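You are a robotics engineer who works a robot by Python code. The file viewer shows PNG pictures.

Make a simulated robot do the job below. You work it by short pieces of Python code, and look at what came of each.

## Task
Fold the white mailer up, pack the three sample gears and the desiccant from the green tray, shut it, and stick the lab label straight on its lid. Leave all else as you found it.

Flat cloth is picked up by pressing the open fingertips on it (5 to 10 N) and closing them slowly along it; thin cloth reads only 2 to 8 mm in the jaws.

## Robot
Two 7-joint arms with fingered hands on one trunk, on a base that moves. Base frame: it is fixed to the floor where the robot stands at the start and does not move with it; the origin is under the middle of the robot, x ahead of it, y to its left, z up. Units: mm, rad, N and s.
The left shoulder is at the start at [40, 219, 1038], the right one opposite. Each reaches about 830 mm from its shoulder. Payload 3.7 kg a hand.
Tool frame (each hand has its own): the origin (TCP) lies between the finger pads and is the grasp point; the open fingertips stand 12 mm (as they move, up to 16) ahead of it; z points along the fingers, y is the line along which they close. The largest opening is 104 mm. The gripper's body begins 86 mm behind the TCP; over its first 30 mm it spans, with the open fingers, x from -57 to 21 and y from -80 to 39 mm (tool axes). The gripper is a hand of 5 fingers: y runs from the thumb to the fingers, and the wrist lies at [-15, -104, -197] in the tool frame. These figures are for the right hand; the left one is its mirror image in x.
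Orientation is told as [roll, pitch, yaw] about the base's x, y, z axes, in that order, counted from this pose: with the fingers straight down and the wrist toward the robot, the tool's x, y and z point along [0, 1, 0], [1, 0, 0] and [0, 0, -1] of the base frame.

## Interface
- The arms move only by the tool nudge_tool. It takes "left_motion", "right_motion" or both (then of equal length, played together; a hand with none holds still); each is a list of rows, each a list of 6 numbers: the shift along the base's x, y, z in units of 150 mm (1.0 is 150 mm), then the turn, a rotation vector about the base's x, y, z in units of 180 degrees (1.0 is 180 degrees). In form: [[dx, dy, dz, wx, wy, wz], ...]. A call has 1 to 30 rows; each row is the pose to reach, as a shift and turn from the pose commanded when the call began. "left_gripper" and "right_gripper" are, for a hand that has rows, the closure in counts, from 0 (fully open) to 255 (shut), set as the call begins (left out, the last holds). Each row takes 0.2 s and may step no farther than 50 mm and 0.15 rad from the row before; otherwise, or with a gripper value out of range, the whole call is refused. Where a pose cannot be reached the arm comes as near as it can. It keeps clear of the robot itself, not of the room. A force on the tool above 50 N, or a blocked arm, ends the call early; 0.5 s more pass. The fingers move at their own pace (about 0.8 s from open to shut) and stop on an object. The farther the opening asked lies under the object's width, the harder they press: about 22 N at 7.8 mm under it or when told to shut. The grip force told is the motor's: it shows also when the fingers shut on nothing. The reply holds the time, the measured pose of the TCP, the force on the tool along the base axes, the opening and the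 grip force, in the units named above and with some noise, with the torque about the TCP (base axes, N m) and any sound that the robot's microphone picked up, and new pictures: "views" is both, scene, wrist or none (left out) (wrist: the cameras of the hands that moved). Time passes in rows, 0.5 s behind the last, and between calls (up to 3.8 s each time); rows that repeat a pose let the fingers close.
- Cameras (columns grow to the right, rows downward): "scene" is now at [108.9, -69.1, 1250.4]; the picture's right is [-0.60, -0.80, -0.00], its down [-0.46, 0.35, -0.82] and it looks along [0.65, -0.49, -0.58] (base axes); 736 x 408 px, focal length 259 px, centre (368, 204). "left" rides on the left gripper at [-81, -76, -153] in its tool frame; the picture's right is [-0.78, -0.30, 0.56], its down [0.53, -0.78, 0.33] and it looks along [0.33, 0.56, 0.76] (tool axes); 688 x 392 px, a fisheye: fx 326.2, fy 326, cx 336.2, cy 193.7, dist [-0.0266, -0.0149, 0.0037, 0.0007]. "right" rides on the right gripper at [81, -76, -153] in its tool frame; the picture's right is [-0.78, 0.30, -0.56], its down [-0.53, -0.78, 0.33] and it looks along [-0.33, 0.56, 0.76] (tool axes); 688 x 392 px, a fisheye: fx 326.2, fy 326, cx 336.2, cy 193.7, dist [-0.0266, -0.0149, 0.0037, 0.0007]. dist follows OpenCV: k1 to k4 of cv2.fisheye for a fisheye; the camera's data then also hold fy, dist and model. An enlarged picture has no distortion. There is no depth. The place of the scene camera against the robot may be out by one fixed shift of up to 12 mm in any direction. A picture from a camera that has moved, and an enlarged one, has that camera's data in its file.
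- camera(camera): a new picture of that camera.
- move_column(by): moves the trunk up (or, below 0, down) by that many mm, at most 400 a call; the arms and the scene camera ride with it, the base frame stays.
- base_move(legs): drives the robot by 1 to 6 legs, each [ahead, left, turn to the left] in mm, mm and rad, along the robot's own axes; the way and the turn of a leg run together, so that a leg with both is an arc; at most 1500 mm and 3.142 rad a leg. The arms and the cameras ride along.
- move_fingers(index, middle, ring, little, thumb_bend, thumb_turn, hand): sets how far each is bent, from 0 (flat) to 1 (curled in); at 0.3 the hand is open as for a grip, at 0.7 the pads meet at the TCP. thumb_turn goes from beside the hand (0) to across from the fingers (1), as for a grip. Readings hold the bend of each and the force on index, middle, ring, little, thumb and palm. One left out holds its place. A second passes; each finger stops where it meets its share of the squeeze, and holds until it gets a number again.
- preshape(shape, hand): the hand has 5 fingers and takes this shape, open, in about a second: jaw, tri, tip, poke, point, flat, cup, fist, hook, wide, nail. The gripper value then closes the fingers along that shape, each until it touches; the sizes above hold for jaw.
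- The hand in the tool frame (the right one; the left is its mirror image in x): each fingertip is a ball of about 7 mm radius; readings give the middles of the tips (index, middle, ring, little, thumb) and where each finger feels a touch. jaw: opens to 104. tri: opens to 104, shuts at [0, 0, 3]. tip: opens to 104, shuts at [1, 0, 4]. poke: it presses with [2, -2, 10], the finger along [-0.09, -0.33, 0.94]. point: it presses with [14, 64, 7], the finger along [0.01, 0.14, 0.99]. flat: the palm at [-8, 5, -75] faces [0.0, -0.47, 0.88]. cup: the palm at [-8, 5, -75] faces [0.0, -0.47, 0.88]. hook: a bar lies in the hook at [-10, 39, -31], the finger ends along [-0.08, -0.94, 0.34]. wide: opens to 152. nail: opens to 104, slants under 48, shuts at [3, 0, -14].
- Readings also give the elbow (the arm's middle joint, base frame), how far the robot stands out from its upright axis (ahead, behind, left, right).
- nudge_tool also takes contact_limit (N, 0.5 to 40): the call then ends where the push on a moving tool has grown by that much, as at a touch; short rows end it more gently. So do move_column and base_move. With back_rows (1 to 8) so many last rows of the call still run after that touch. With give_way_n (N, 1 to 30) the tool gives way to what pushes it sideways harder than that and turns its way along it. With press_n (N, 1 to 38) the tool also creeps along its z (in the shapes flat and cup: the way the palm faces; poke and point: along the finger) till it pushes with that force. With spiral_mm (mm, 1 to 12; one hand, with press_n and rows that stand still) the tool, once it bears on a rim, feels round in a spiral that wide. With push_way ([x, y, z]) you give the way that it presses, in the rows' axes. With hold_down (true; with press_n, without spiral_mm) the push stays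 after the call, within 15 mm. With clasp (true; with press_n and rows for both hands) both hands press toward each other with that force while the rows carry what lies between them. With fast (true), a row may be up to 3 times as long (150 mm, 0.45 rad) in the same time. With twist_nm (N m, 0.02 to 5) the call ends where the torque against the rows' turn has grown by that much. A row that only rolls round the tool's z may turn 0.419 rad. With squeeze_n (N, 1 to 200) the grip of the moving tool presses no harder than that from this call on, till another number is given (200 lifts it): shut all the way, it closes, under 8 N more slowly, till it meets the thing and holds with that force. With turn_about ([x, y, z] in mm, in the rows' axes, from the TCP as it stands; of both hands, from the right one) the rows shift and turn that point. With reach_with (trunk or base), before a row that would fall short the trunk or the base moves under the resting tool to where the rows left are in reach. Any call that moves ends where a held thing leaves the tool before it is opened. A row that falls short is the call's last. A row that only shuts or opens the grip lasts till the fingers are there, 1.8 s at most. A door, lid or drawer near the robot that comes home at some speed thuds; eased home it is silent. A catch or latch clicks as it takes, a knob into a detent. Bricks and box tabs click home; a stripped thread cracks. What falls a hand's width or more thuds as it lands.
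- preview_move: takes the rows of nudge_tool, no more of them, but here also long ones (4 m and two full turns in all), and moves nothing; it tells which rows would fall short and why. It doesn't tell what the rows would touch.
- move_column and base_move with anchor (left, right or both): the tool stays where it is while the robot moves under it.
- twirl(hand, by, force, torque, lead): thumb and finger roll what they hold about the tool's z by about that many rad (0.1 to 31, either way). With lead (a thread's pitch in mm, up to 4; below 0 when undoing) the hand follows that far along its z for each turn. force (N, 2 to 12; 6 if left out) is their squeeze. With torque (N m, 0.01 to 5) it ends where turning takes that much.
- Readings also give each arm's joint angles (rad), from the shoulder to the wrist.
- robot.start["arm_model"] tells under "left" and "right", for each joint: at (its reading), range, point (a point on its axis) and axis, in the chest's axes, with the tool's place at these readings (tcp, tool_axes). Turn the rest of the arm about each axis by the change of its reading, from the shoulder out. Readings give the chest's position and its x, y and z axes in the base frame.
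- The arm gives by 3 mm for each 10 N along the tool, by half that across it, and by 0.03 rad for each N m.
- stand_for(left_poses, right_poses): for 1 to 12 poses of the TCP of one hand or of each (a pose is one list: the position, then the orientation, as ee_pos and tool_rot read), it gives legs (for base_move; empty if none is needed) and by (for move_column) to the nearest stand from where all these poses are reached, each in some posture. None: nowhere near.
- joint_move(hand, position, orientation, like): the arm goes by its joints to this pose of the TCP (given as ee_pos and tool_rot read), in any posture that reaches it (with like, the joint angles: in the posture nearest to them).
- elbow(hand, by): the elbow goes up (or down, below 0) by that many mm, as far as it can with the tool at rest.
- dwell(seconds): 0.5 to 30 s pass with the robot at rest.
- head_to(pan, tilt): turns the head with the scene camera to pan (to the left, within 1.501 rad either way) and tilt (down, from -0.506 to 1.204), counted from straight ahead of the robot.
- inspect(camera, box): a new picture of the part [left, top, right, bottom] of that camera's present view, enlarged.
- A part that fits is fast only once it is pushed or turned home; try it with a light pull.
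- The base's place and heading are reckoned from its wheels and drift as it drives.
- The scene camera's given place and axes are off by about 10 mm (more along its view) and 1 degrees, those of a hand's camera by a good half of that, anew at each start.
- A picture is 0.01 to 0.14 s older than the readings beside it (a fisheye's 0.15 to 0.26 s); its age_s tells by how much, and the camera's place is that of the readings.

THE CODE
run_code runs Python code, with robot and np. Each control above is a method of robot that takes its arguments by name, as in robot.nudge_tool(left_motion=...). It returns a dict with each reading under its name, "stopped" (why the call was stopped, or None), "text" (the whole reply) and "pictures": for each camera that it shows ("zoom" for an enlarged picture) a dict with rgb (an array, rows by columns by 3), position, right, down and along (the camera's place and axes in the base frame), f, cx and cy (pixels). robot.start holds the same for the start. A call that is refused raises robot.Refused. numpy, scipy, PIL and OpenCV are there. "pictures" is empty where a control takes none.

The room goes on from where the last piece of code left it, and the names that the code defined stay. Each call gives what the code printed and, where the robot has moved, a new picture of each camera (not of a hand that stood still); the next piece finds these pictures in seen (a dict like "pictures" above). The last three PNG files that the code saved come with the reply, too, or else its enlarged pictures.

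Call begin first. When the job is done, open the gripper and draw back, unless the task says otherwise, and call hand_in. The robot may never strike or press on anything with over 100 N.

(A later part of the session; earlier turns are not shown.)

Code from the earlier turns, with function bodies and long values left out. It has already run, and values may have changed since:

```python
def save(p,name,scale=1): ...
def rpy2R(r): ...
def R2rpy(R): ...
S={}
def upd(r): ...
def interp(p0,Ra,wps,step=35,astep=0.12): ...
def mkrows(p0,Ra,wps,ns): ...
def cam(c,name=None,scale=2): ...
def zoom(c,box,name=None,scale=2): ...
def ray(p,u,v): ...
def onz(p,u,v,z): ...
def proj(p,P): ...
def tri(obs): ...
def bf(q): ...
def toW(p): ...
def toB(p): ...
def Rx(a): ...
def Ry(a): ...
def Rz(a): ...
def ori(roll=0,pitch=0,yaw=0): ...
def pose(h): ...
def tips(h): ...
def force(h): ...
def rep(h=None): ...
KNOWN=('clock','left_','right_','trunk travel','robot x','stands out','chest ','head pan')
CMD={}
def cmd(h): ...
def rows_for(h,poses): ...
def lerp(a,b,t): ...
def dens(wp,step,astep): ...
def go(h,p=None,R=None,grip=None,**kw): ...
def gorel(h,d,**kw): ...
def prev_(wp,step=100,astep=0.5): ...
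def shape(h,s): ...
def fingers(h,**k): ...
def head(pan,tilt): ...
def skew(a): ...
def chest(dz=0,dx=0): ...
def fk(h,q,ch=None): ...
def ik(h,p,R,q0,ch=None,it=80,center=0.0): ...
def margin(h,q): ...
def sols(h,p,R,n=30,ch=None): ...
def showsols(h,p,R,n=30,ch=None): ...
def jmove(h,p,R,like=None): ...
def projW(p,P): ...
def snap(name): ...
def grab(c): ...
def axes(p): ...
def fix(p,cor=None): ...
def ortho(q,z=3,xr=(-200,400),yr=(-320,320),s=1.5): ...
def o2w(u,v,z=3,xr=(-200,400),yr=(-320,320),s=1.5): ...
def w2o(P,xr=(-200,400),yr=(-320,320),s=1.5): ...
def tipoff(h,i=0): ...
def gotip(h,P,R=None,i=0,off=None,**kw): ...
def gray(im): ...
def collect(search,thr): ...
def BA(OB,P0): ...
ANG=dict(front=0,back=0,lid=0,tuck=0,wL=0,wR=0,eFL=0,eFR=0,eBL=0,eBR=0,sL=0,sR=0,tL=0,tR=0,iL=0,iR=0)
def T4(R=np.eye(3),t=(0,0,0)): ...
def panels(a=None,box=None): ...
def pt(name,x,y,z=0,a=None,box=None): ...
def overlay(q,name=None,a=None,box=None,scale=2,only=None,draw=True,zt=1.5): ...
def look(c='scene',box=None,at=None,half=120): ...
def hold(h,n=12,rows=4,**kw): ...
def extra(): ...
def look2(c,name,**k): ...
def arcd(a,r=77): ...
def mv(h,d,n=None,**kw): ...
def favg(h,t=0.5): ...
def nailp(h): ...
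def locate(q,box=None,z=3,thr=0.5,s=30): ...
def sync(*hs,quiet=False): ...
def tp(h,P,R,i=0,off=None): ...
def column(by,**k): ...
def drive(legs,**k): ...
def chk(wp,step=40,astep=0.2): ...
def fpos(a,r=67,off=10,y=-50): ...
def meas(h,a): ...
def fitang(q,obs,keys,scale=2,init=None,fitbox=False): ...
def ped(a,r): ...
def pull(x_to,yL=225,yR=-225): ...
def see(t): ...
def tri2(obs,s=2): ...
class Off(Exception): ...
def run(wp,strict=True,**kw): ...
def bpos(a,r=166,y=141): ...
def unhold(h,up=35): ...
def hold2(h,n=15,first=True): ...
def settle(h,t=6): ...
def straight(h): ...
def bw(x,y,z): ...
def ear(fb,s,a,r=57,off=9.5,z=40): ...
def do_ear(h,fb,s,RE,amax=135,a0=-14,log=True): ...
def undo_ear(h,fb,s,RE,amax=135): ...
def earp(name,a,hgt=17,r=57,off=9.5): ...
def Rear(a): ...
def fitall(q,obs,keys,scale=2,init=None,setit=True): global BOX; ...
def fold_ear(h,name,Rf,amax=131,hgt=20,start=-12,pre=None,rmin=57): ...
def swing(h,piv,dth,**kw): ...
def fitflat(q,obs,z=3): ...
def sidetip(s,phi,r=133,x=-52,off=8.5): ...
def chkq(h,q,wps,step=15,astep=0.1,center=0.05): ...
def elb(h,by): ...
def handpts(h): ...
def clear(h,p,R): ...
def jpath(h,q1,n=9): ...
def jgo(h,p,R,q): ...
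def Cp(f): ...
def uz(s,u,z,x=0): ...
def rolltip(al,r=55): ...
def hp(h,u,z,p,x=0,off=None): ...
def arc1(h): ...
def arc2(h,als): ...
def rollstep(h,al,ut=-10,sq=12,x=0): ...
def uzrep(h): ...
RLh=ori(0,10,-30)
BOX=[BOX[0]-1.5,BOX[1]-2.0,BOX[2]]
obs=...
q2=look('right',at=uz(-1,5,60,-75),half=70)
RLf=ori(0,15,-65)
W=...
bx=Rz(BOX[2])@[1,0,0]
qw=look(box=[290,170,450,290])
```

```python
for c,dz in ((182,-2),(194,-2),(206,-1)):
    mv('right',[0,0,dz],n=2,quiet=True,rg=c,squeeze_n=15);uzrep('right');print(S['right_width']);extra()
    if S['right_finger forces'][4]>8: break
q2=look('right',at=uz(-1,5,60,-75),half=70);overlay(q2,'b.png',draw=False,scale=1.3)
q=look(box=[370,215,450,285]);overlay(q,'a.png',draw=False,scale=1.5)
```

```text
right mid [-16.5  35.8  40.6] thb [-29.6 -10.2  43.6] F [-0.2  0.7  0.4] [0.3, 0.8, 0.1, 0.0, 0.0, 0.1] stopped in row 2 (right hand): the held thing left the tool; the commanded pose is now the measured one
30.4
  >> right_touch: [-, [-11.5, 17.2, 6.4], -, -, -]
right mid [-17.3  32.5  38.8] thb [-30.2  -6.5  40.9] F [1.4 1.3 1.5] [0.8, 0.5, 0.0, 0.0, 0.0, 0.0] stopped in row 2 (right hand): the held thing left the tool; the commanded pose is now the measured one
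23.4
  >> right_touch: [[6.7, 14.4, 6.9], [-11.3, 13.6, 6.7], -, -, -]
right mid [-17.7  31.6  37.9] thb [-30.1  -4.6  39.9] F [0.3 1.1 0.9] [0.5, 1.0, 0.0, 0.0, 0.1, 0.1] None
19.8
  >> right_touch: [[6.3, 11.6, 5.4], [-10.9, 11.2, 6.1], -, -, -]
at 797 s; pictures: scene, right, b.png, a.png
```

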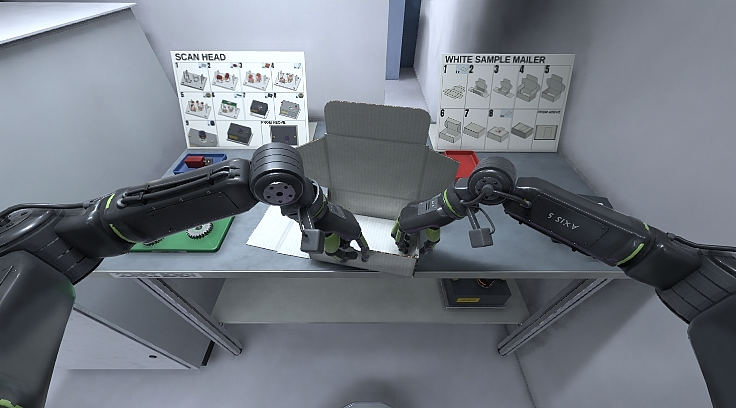

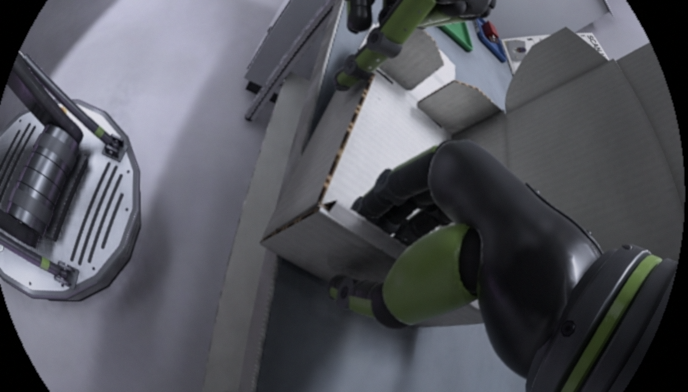

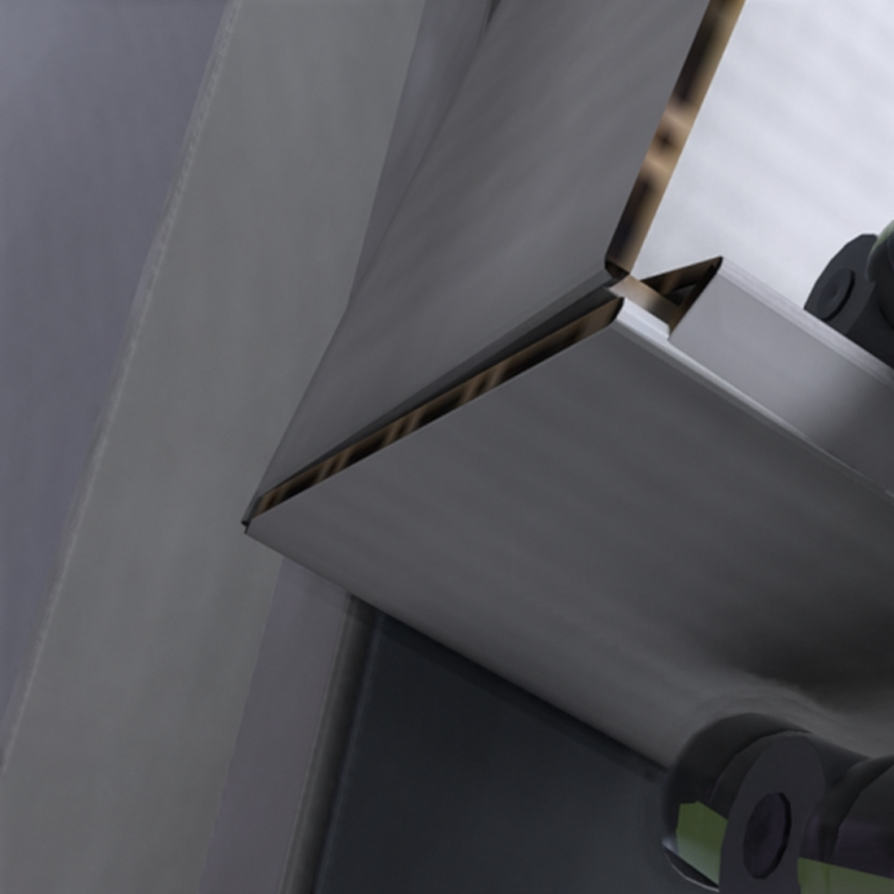

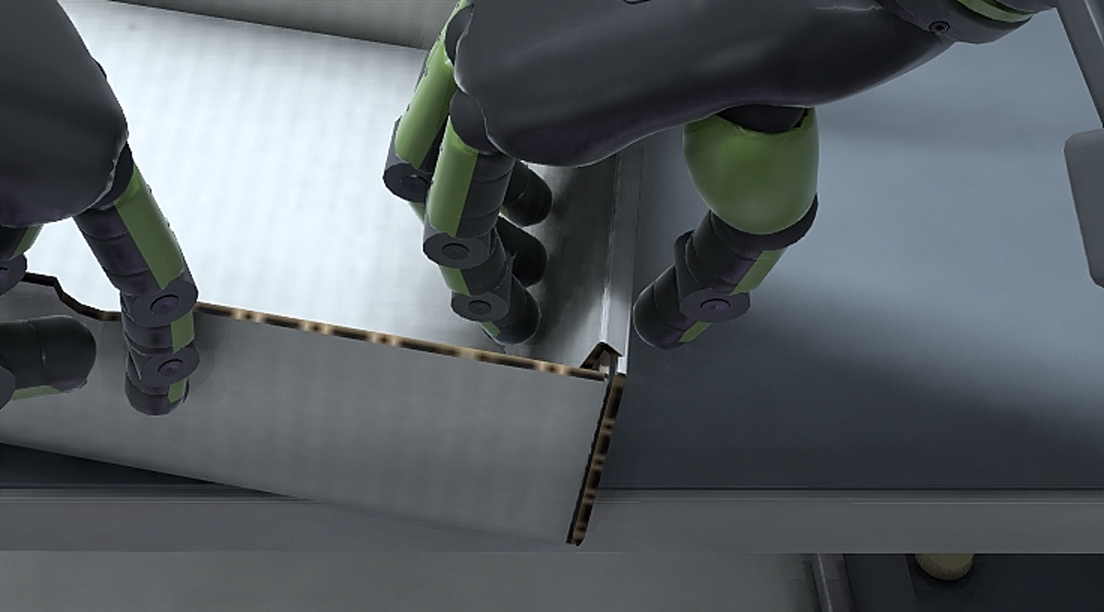

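```python
by=Rz(BOX[2])@[0,1,0]
for c,dy in ((218,1),(230,0),(242,0)):
    mv('right',by*dy+[0,0,-0.5],n=2,quiet=True,rg=c,squeeze_n=12);uzrep('right');print(S['right_width']);extra()
    if S['right_finger forces'][4]>8: break
q2=look('right',at=uz(-1,5,60,-75),half=70);overlay(q2,'b.png',draw=False,scale=1.3)
q=look(box=[370,215,450,285]);overlay(q,'a.png',draw=False,scale=1.5)
q3=look('left',at=uz(-1,10,40,0),half=90);overlay(q3,'c.png',draw=False,scale=1.3)
```

```text
right mid [-17.9  27.   38. ] thb [-30.6   4.4  39.5] F [-0.8  0.2 -1.3] [3.0, 0.6, 1.6, 0.1, 4.9, 0.0] None
14.4
  >> right_touch: [[5.8, 6.3, 3.7], [-10.9, 7.3, 3.2], [-26.6, 6.0, 0.8], -, [1.1, -4.3, 0.8]]
right mid [-17.6  26.3  36.4] thb [-29.    4.3  38.3] F [0.1 0.6 0. ] [4.0, 0.9, 1.4, 0.3, 6.3, 0.0] None
12.0
  >> right_touch: [[6.0, 6.3, 3.9], [-11.0, 5.7, 3.2], [-26.8, 4.5, -0.2], -, [0.6, -5.0, 0.9]]
right mid [-17.2  25.4  36.1] thb [-29.5   6.   37.5] F [-0.3 -0.6  0. ] [5.3, 1.6, 1.0, 0.7, 8.9, 0.1] None
10.8
  >> right_touch: [[5.0, 4.8, 3.4], [-11.3, 5.4, 3.4], [-26.8, 4.4, 0.0], [-42.6, 3.9, -12.1], [0.1, -3.7, 0.8]]
at 800 s; pictures: scene, right, b.png, a.png, c.png
```

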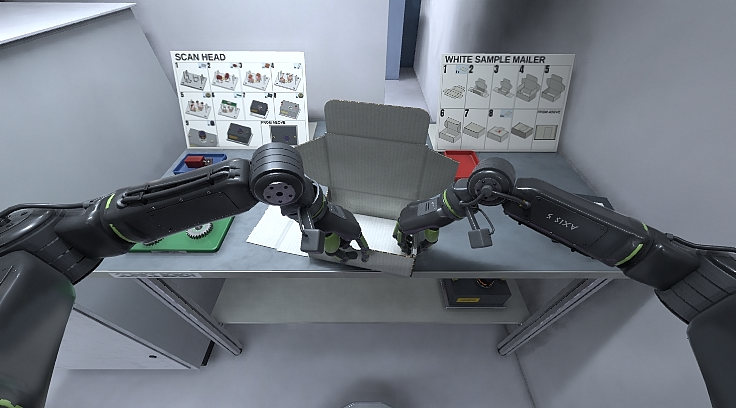

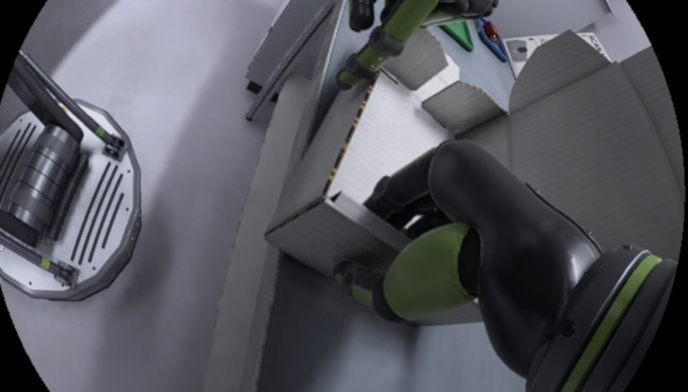

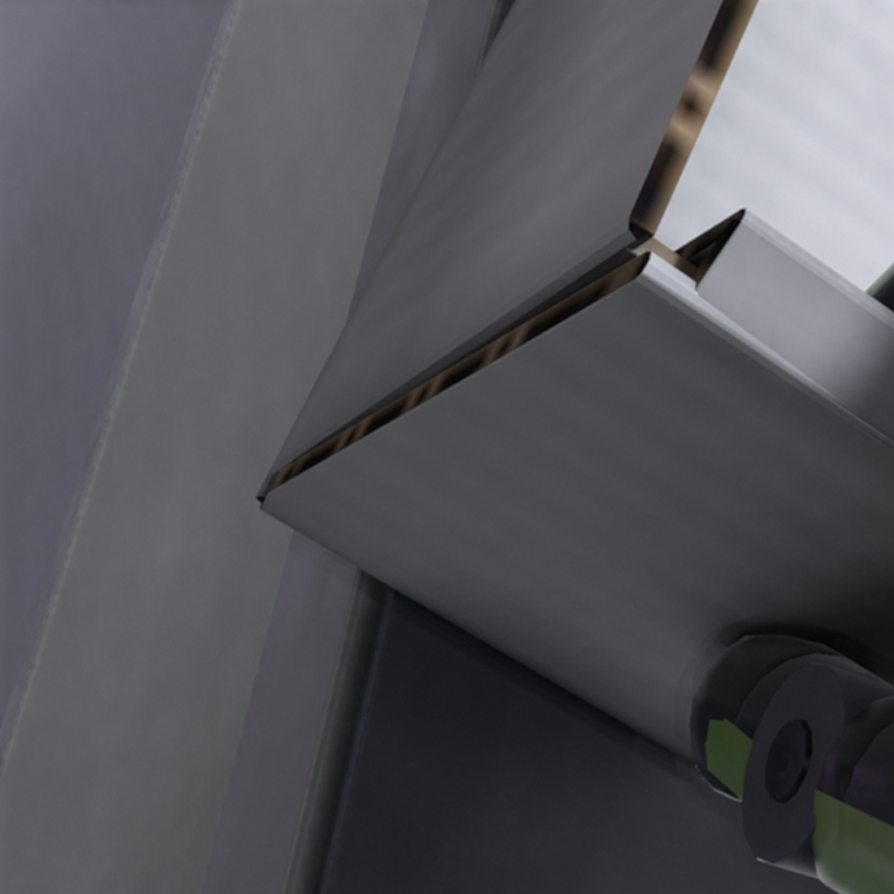

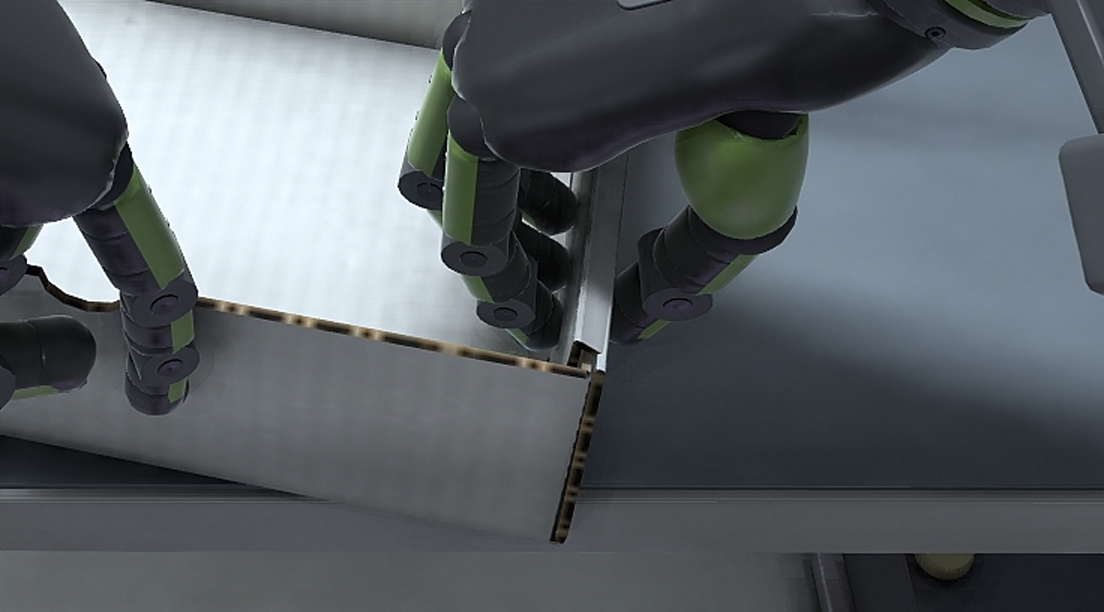

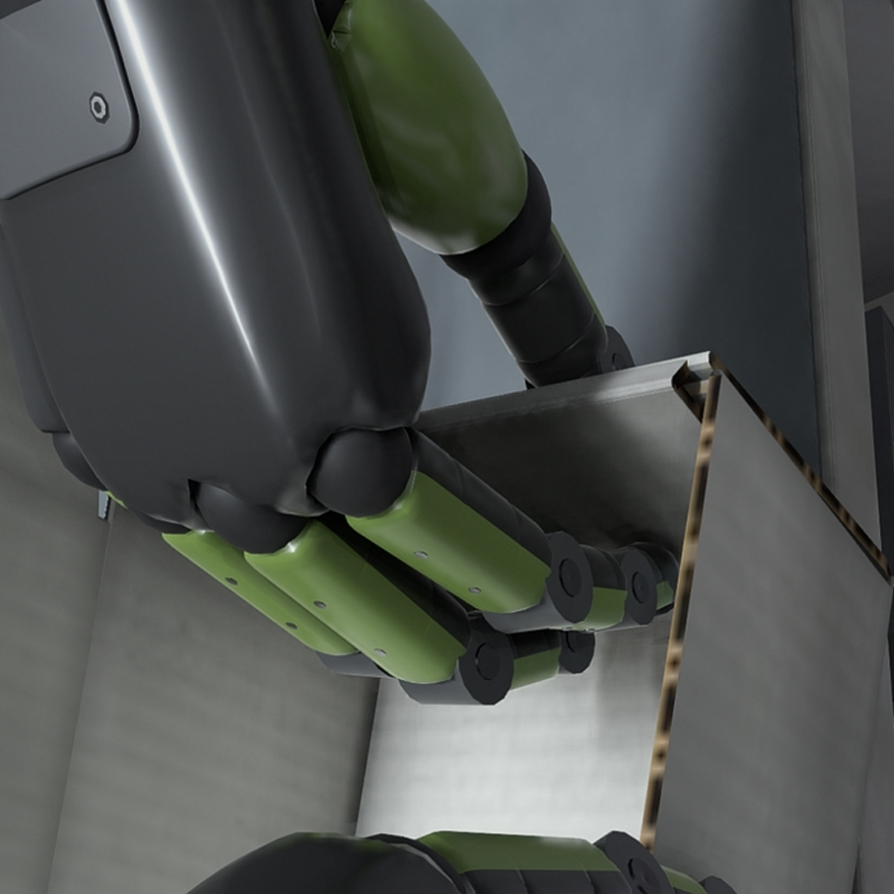

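```python
mv('left',-bx*15,n=3,quiet=True);mv('left',[0,0,60],n=3,quiet=True)
qw=look(box=[240,170,450,290]);overlay(qw,'a.png',draw=False)
print(pose('right')[0],(pose('right')[0]-[BOX[0],BOX[1],0])@Rz(BOX[2]))
```

```text
[-153.83   -93.236   39.8  ] [ -29.155 -102.085   39.8  ]
at 802 s; pictures: scene, left, a.png
```

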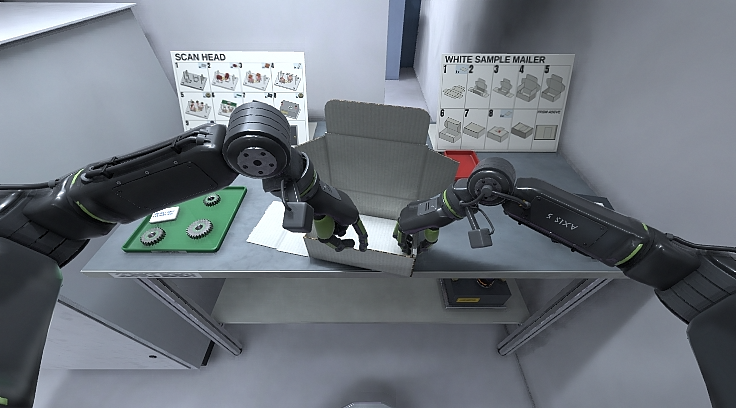

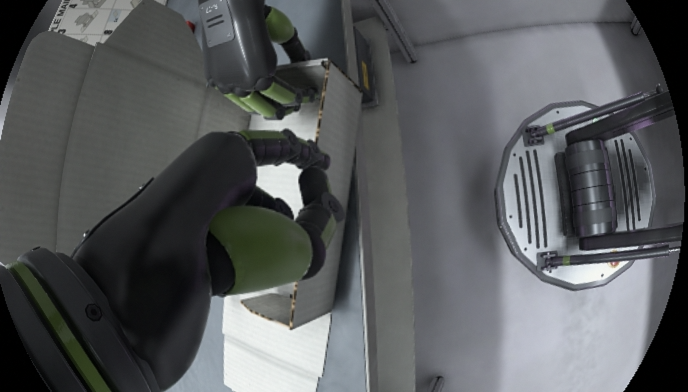

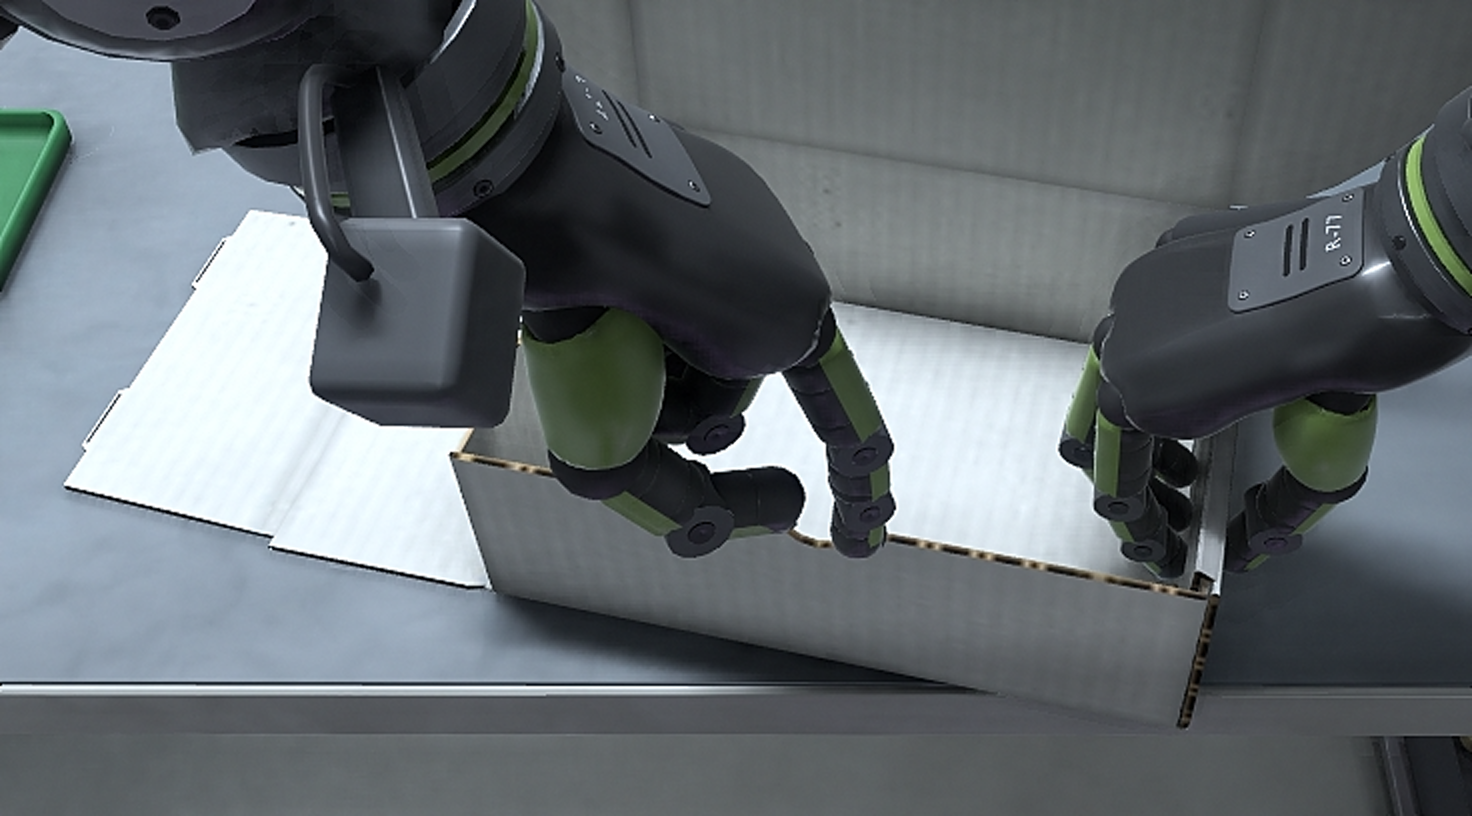

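```python
mv('right',[25,0,0],n=6);extra()
qw=look(box=[240,170,450,290]);overlay(qw,'a.png',draw=False)
```

```text
R p [-129.1  -92.1   40.5] rpy [-0.2  2.1 77.7] F [-0.6 -0.   0.8] idx [-132.9  -80.8   36.6] thb [-131.  -101.7   38.6] w 9.7 ff [5.3, 1.2, 0.7, 1.1, 8.7, 0.0] elb [-332. -410.  213.]
  >> right_touch: [[5.8, 5.2, 4.3], [-11.1, 5.0, 2.7], [-28.0, 3.7, 0.5], [-42.0, 4.2, -11.4], [0.2, -3.5, 2.3]]
  >> right_touch: [[5.8, 5.2, 4.3], [-11.1, 5.0, 2.7], [-28.0, 3.7, 0.5], [-42.0, 4.2, -11.4], [0.2, -3.5, 2.3]]
at 804 s; pictures: scene, right, a.png
```

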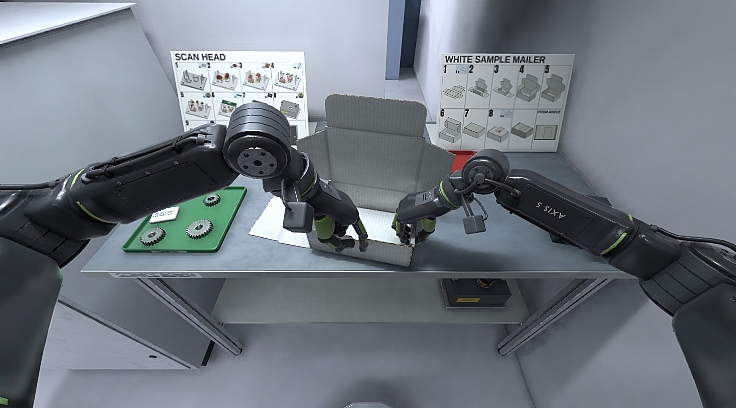

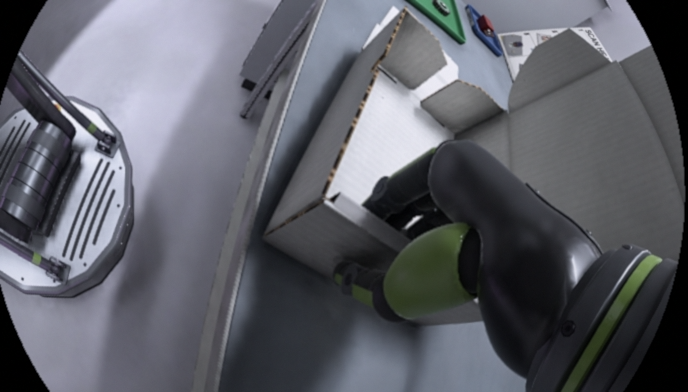

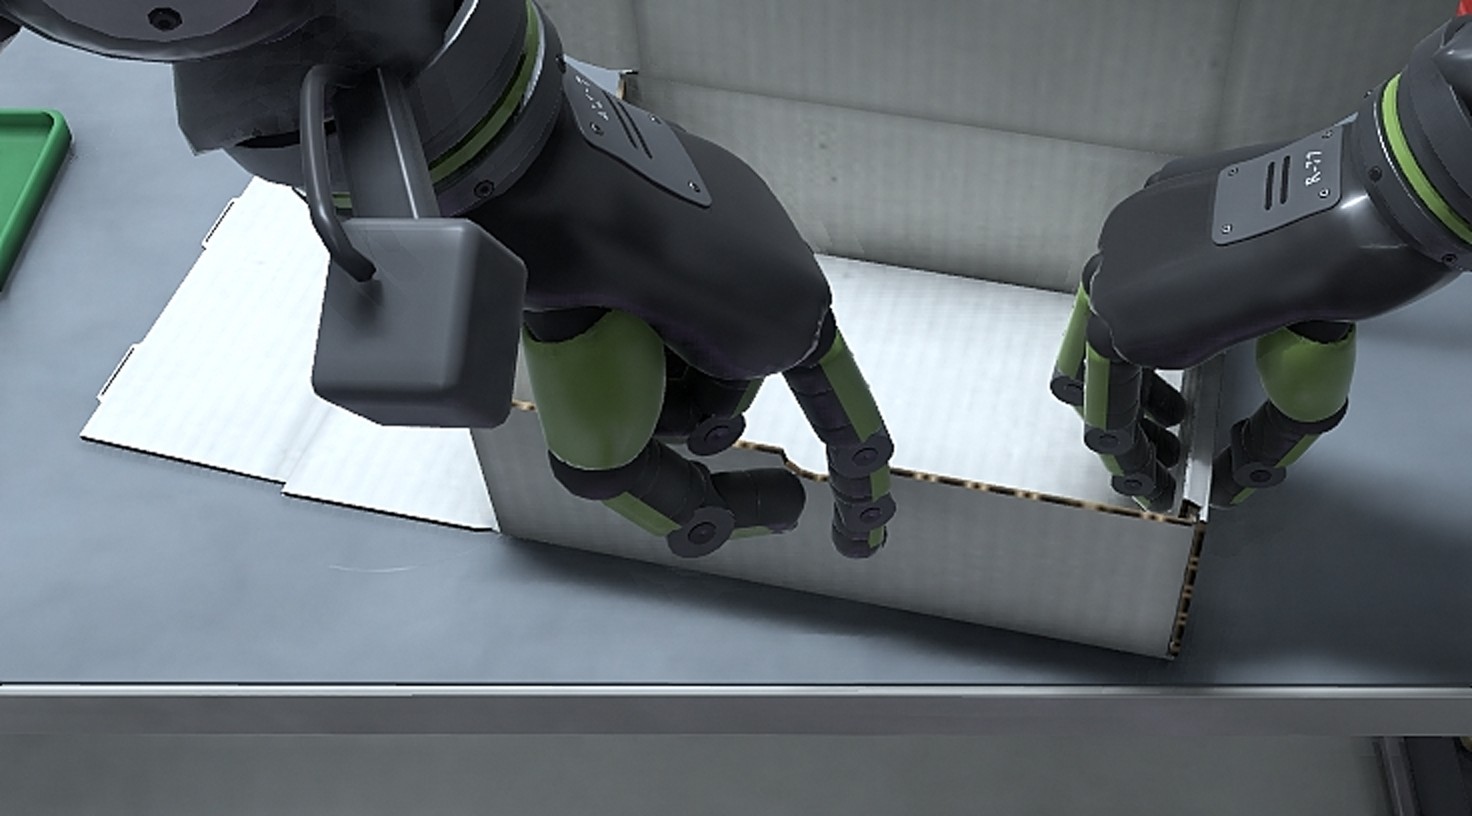

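```python
obs=[('iL',-71.5,73.5,81,437),('sL',-77.5,80,282,492),('front',-77.5,-114,1194,522),('sR',-77.5,0,1174,656),('sR',-77.5,-80,1204,521),('iR',-74,0,1186,502),('back',77.5,114,624,74)]
ANG.update(sR=90,tR=60,iR=120,back=87,front=88);BOX=[-80,15,-12]
fitall(qw,obs,['front','back','sR','tR'])
T=pt('iR',-64,0);print(T,(T-[BOX[0],BOX[1],0])@Rz(BOX[2]), 'right tcp',(pose('right')[0]-[BOX[0],BOX[1],0])@Rz(BOX[2]))
def hdist(wl=None,wr=None):
    pl,Rl=wl or pose('left');pr,Rr=wr or pose('right');A_=handpts('left');B_=handpts('right')
    a=pl+A_[:,:3]@Rl.T;b=pr+B_[:,:3]@Rr.T
    D=np.linalg.norm(a[:,None]-b[None],axis=2)-A_[:,3][:,None]-B_[:,3][None];i,j=np.unravel_index(D.argmin(),D.shape);return round(D.min()),i,j
for pit,yaw in((0,-55),(0,-45),(-10,-45),(10,-45)):
    R=ori(0,pit,yaw);W=[tp('left',T+[-10,30,40],R),tp('left',T+[0,0,22],R),tp('left',T+[0,0,4],R)];print(pit,yaw,hdist(W[-1]),end=' ');chk({'left':W})
```

```text
{'front': np.float64(89.2), 'back': np.float64(87.3), 'sR': np.float64(88.9), 'tR': np.float64(71.6)} [-74.9  12.1 -12.6] res 1.9
[-161.423  -81.794   84.314] [ -64.    -110.476   84.314] right tcp [ -30.252 -113.462   40.5  ]
0 -55 (11, np.int64(5), np.int64(11)) left min margin,joint,row (np.float64(0.39), 4, 1, 4) err 0.0 elbow|y| 399 q [ 1.33  0.52 -1.41  2.04  1.05 -1.15  0.6 ]
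0 -45 (15, np.int64(5), np.int64(11)) left min margin,joint,row (np.float64(0.32), 4, 2, 5) err 0.0 elbow|y| 401 q [ 1.4   0.48 -1.5   2.1   0.94 -1.22  0.91]
-10 -45 (17, np.int64(5), np.int64(11)) left min margin,joint,row (np.float64(0.21), 4, 2, 5) err 0.0 elbow|y| 410 q [ 1.19  0.55 -1.41  2.2   0.66 -1.18  0.91]
10 -45 (7, np.int64(11), np.int64(14)) left min margin,joint,row (np.float64(0.43), 4, 0, 4) err 0.0 elbow|y| 382 q [ 1.54  0.39 -1.55  1.96  1.2  -1.26  0.85]
at 804 s; pictures: none, as the robot has not moved
```

```python
RLp=ori(0,0,-45);T=bw(-63,-111.5,84.5)
run({'left':[tp('left',T+[-15,35,40],RLp),tp('left',T+[0,0,20],RLp)]},step=15,contact_limit=3,quiet=True);sync('left',quiet=True);rep('left')
q=look(at=T,half=35);overlay(q,'a.png',draw=False,scale=1.5)
q2=look('right',at=T,half=60);overlay(q2,'b.png',draw=False,scale=1.3)
```

```text
L p [-194.5  -27.4  105.7] rpy [  0.    0.2 -45. ] F [0.6 0.2 0.5] idx [-159.8  -81.5  105.8] thb [-185.3  -60.7  132.4] w 0.1 ff [0.0, 0.1, 0.1, 0.1, 0.1, 0.0] elb [-266.  342.  234.]
  >> right_touch: [[5.8, 3.9, 4.8], [-10.3, 3.4, 3.9], [-28.0, 4.8, 2.0], [-42.1, 2.8, -11.9], [-0.5, -4.9, 2.9]]
at 811 s; pictures: scene, left, a.png, b.png
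```

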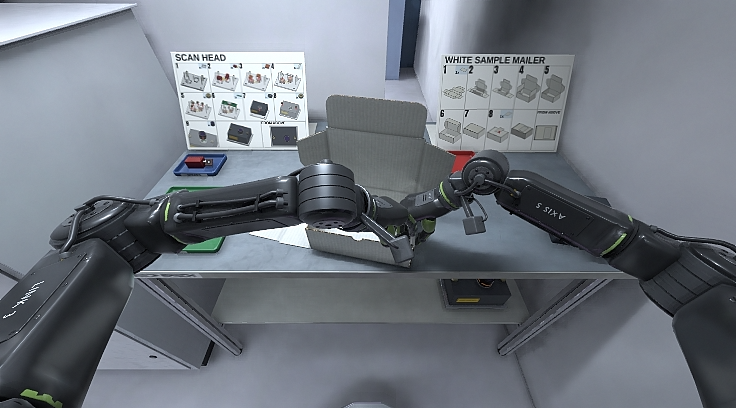

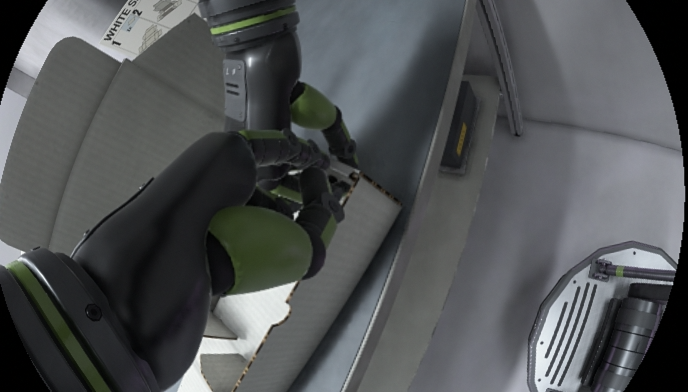

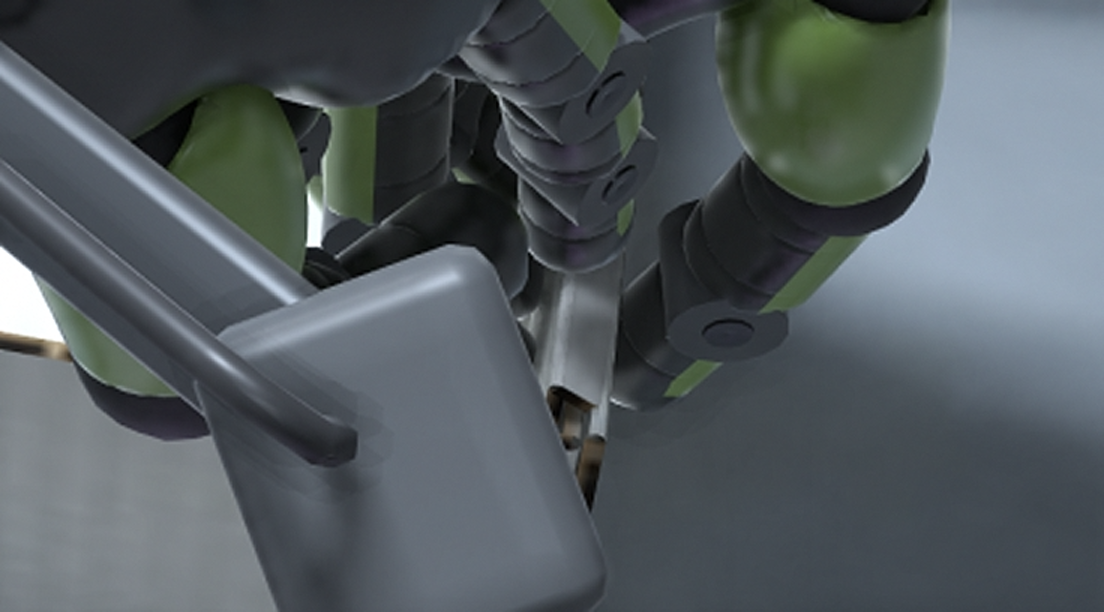

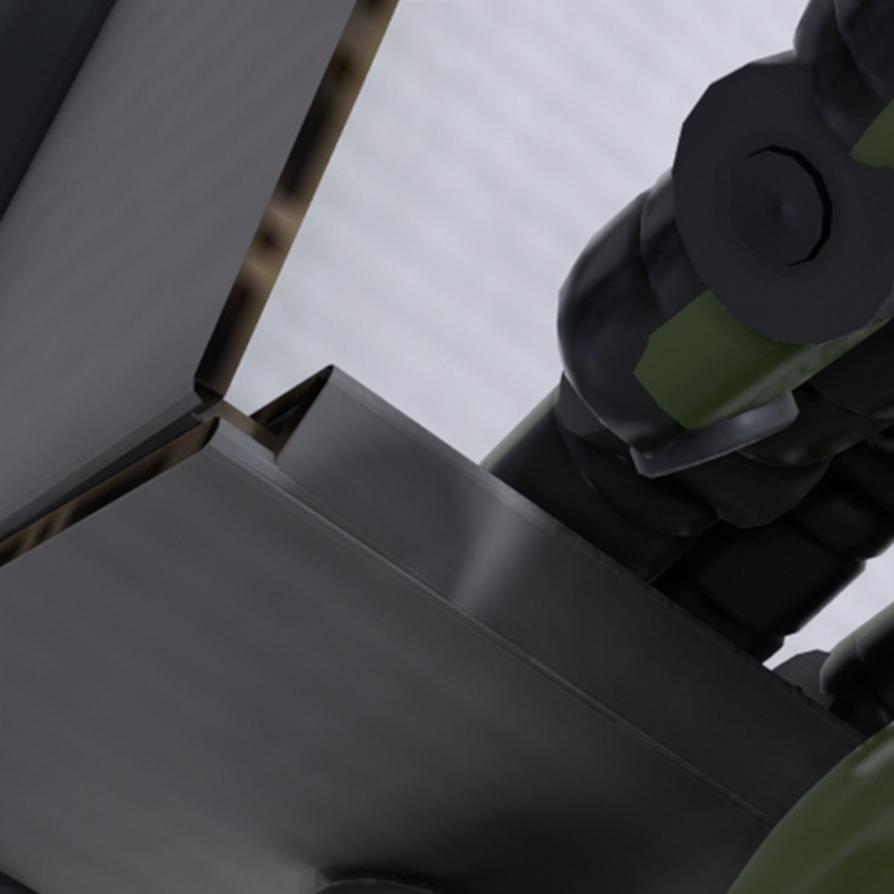

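```python
by=Rz(BOX[2])@[0,1,0]
mv('left',-by*2.0,n=1,quiet=True)
mv('left',[0,0,-18],n=9,contact_limit=3)
for n in (8,14):
    r=run({'left':[(None,None)]*8},press_n=n,push_way=[0,0,-1]);print([l for l in r['text'].split('\n') if 'sound' in l.lower() or 'click' in l.lower()])
uzrep('right')
q2=look('right',at=T,half=60);overlay(q2,'b.png',draw=False,scale=1.3)
```

```text
L p [-194.4  -29.9   90.1] rpy [  0.1  -0.2 -45. ] F [-0.6 -0.1  3.3] idx [-159.7  -84.    90.6] thb [-185.3  -63.2  117. ] w 0.1 ff [2.8, 0.0, 0.1, 0.0, 0.0, 0.0] elb [-272.  343.  228.]
  >> left_touch: [[-14.3, 62.3, 4.7], -, -, -, -]
  >> right_touch: [[6.1, 4.0, 4.7], [-9.8, 3.7, 4.4], [-27.8, 4.5, 1.0], [-41.7, 2.8, -11.4], [-0.1, -5.4, 2.2]]
L p [-193.4  -32.    87.9] rpy [ -0.1  -1.2 -44.9] F [-1.3  0.2  8.7] idx [-157.8  -87.    88.7] thb [-184.6  -64.9  115.4] w 0.1 ff [7.7, 0.1, 0.0, 0.1, 0.0, 0.1] elb [-273.  344.  224.]
  >> left_touch: [[-12.7, 62.9, 4.0], -, -, -, -]
  >> right_touch: [[6.8, 4.1, 4.0], [-10.2, 3.7, 3.9], [-28.0, 4.3, 0.7], [-41.4, 3.2, -12.3], [-0.4, -4.9, 2.7]]
[]
L p [-193.9  -33.5   84.5] rpy [ -0.3  -2.2 -45.5] F [-2.6 -0.9 14.1] idx [-158.8  -88.8   86.4] thb [-185.6  -66.   112.5] w 0.1 ff [13.2, 0.0, 0.1, 0.1, 0.0, 0.0] elb [-276.  345.  221.]
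  >> left_touch: [[-11.4, 62.3, 3.3], -, -, -, -]
  >> right_touch: [[7.3, 3.9, 3.9], [-10.5, 4.6, 4.5], [-28.4, 3.8, 0.6], [-42.6, 3.1, -11.7], [0.7, -4.7, 1.6]]
[]
right mid [-19.1  11.   36.3] thb [-29.8 -10.8  38. ] F [1.1 1.4 0.5] [5.0, 0.8, 1.3, 1.0, 6.6, 0.1] None
at 818 s; pictures: scene, left, b.png
```

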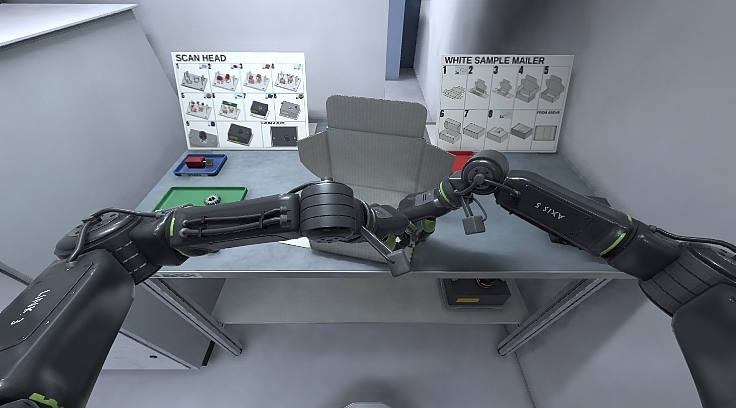

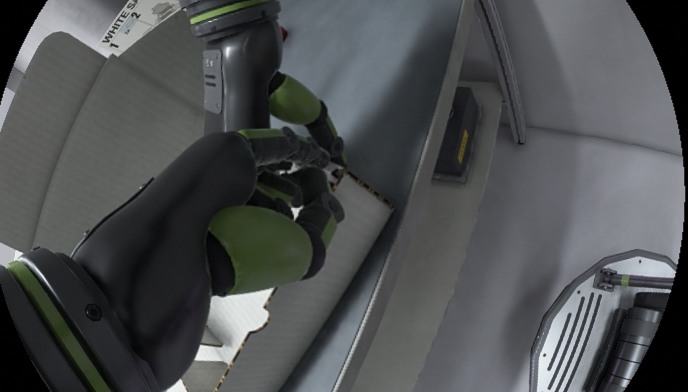

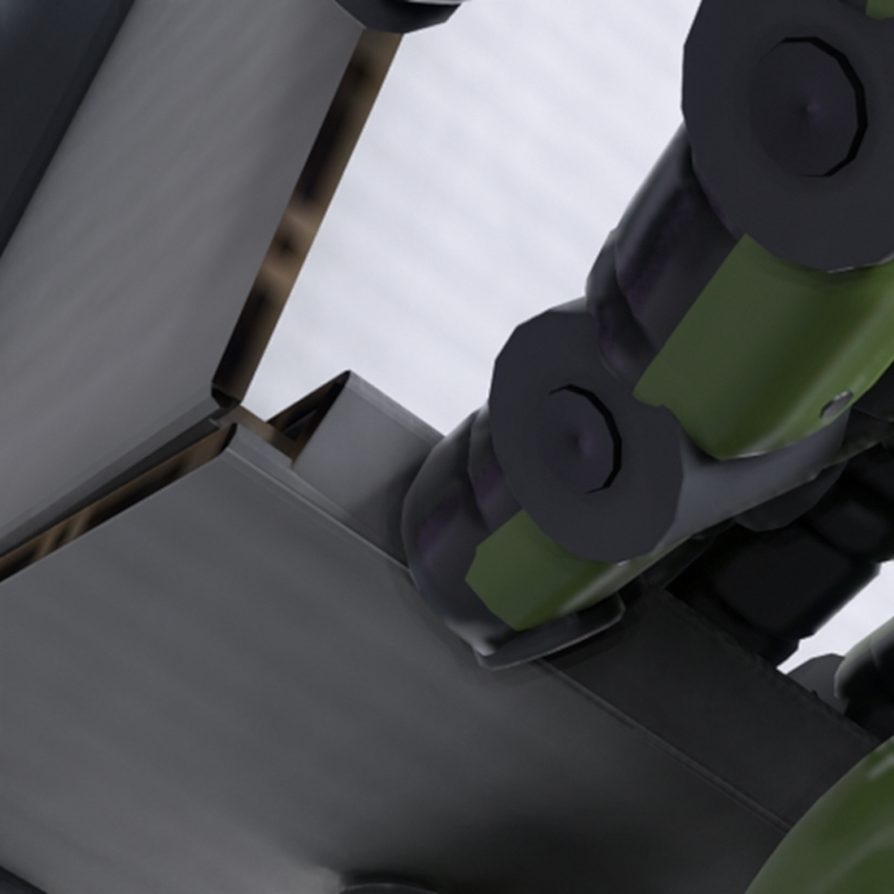

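```python
CMD.pop('left',None);mv('left',[-5,5,20],n=4,quiet=True);CMD.pop('left',None)
go('right',grip=228,quiet=True,squeeze_n=12);uzrep('right')
T=bw(-62,-109,84.5)
gotip('left',T+[0,0,13],RLp,quiet=True);sync('left',quiet=True)
mv('left',[0,0,-12],n=8,contact_limit=2,quiet=True)
def bx_(P): return (np.array(P)-[BOX[0],BOX[1],0])@Rz(BOX[2])
def snd(): return [l for l in S['text'].split('\n') if 'sound' in l.lower() or 'click' in l.lower()]
print(bx_(tips('left')[0]).round(1),force('left').round(1),S['left_touch'][0])
for k in range(4):
    mv('left',[-1.1,1.1,-3],n=2,quiet=True);CMD.pop('left',None)
    print(bx_(tips('left')[0]).round(1),force('left').round(1),S['left_touch'][0],snd())
    if snd() or force('left')[2]>16: break
uzrep('right')
q2=look('right',at=T,half=60);overlay(q2,'b.png',draw=False,scale=1.3)
```

```text
!! off left 9.9 0.041
right mid [-18.   12.   36.5] thb [-29.1 -10.7  37. ] F [ 0.5  1.5 -0.1] [0.7, 0.3, 0.3, 0.0, 0.5, 0.0] None
[ -60.  -106.7   88.5] [0.2 0.5 0.4] [-18.8, 68.0, 4.2]
[ -60.7 -106.4   87.6] [1.  1.1 2.8] [-19.0, 69.8, 4.4] []
[ -60.7 -109.4   87.3] [2.3 2.3 5.8] [-18.5, 71.1, 2.6] []
[ -60.6 -107.6   87.6] [3.2 1.2 8.2] [-18.4, 71.2, 3.6] []
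[ -60.9 -107.8   87.5] [ 4.4  0.4 11.7] [-19.2, 70.9, 4.0] []
right mid [-17.6  12.1  35.2] thb [-29.7 -12.8  36.9] F [-0.2  0.3 -0.8] [0.0, 0.1, 0.0, 0.5, 0.9, 0.0] None
at 828 s; pictures: scene, left, b.png
```

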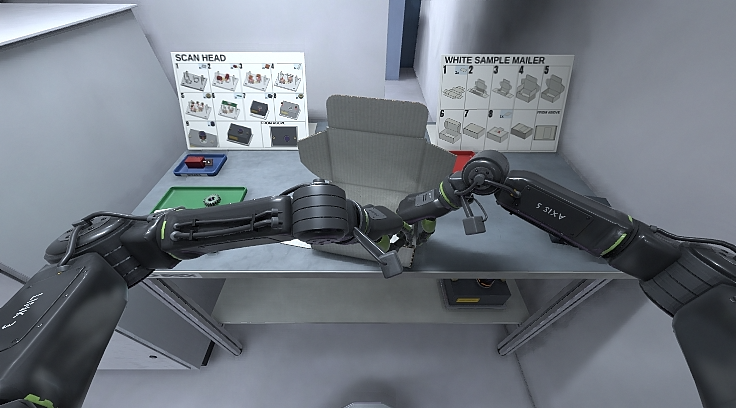

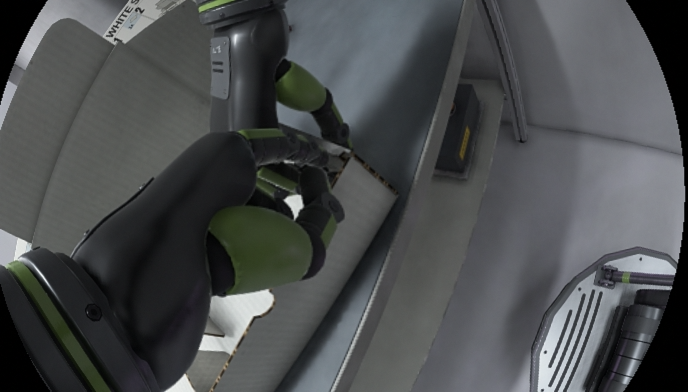

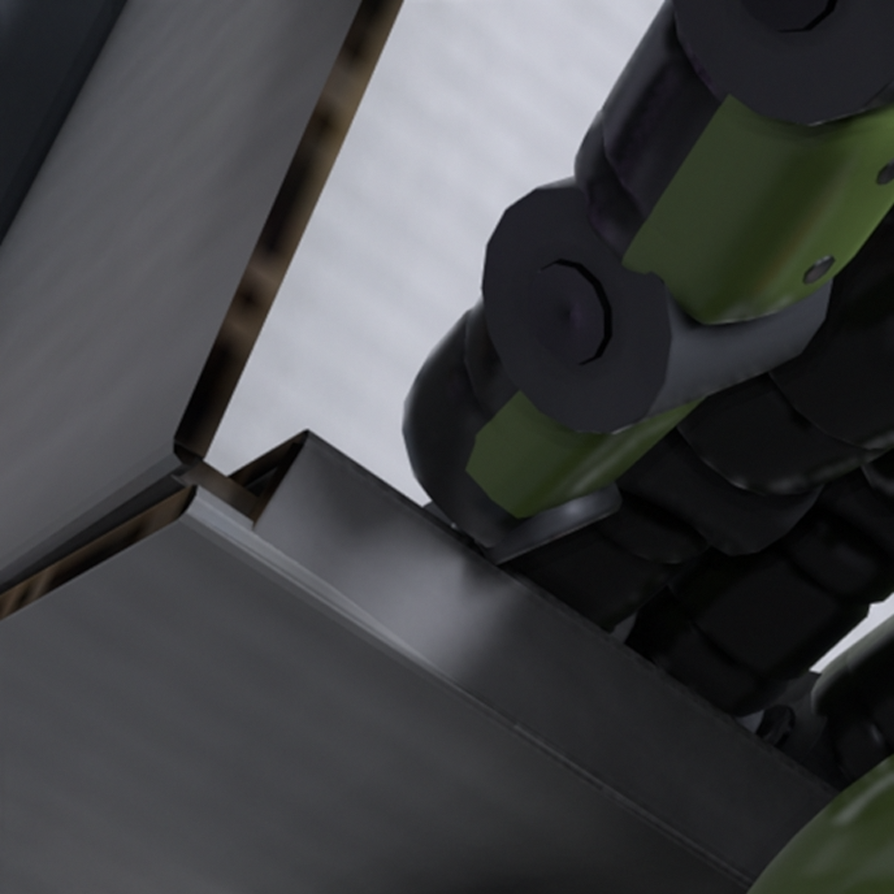

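```python
print(KNOWN, [k for k in S])
CMD.pop('left',None);mv('left',[-6,6,30],n=5,quiet=True);CMD.pop('left',None);print(snd())
uzrep('right')
gotip('left',bw(-75,-30,130),RLp,quiet=True)
go('right',grip=205,quiet=True);upd(robot.dwell(seconds=0.7));uzrep('right');print(snd())
q2=look('right',at=T,half=60);overlay(q2,'b.png',draw=False,scale=1.3)
q3=look('left',at=bw(-10,-110,30),half=80);overlay(q3,'c.png',draw=False,scale=1.3)
q=look(at=T,half=35);overlay(q,'a.png',draw=False,scale=1.5)
```

```text
('clock', 'left_', 'right_', 'trunk travel', 'robot x', 'stands out', 'chest ', 'head pan') ['stopped', 'clock', 'left_ee_pos', 'left_tool_rot', 'left_ft_force', 'left_torque', 'left_width', 'left_grip_force', 'left_shape', 'left_bend', 'left_finger forces', 'left_fingertips', 'left_joint angles', 'left_elbow', 'right_ee_pos', 'right_tool_rot', 'right_ft_force', 'right_torque', 'right_width', 'right_grip_force', 'right_shape', 'right_bend', 'right_finger forces', 'right_fingertips', 'right_joint angles', 'right_elbow', 'trunk travel left (down, up)', 'robot x, y, heading', 'stands out', 'chest position', 'chest axes', 'head pan, tilt', 'arm_model', 'text', "left joints allow a turn about the tool's z of", 'right hand out of reach, approached as far as the arm can', "right joints allow a turn about the tool's z of", 'left_mean force', 'right_mean force', 'stopped in row 16 (right hand)', 'left_touch', 'stopped in row 15 (left hand)', 'left_still pressing with', 'right_touch', 'stopped in row 10 (right hand)', 'left hand out of reach, approached as far as the arm can', 'right_still pressing with', 'stopped in row 2 (right hand)', 'stopped in row 7 (left hand)']
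!! off left 8.4 0.037
[]
right mid [-17.4  12.1  35. ] thb [-29.5 -12.8  36.7] F [0.3 1.9 0.7] [0.4, 0.3, 0.0, 0.5, 1.1, 0.0] None
right mid [-18.2  18.3  35.1] thb [-29.1 -16.7  37.2] F [-0.6  0.7  1.5] [0.2, 0.3, 0.1, 0.0, 0.0, 0.0] None
[]
at 833 s; pictures: scene, right, left, b.png, c.png, a.png
```

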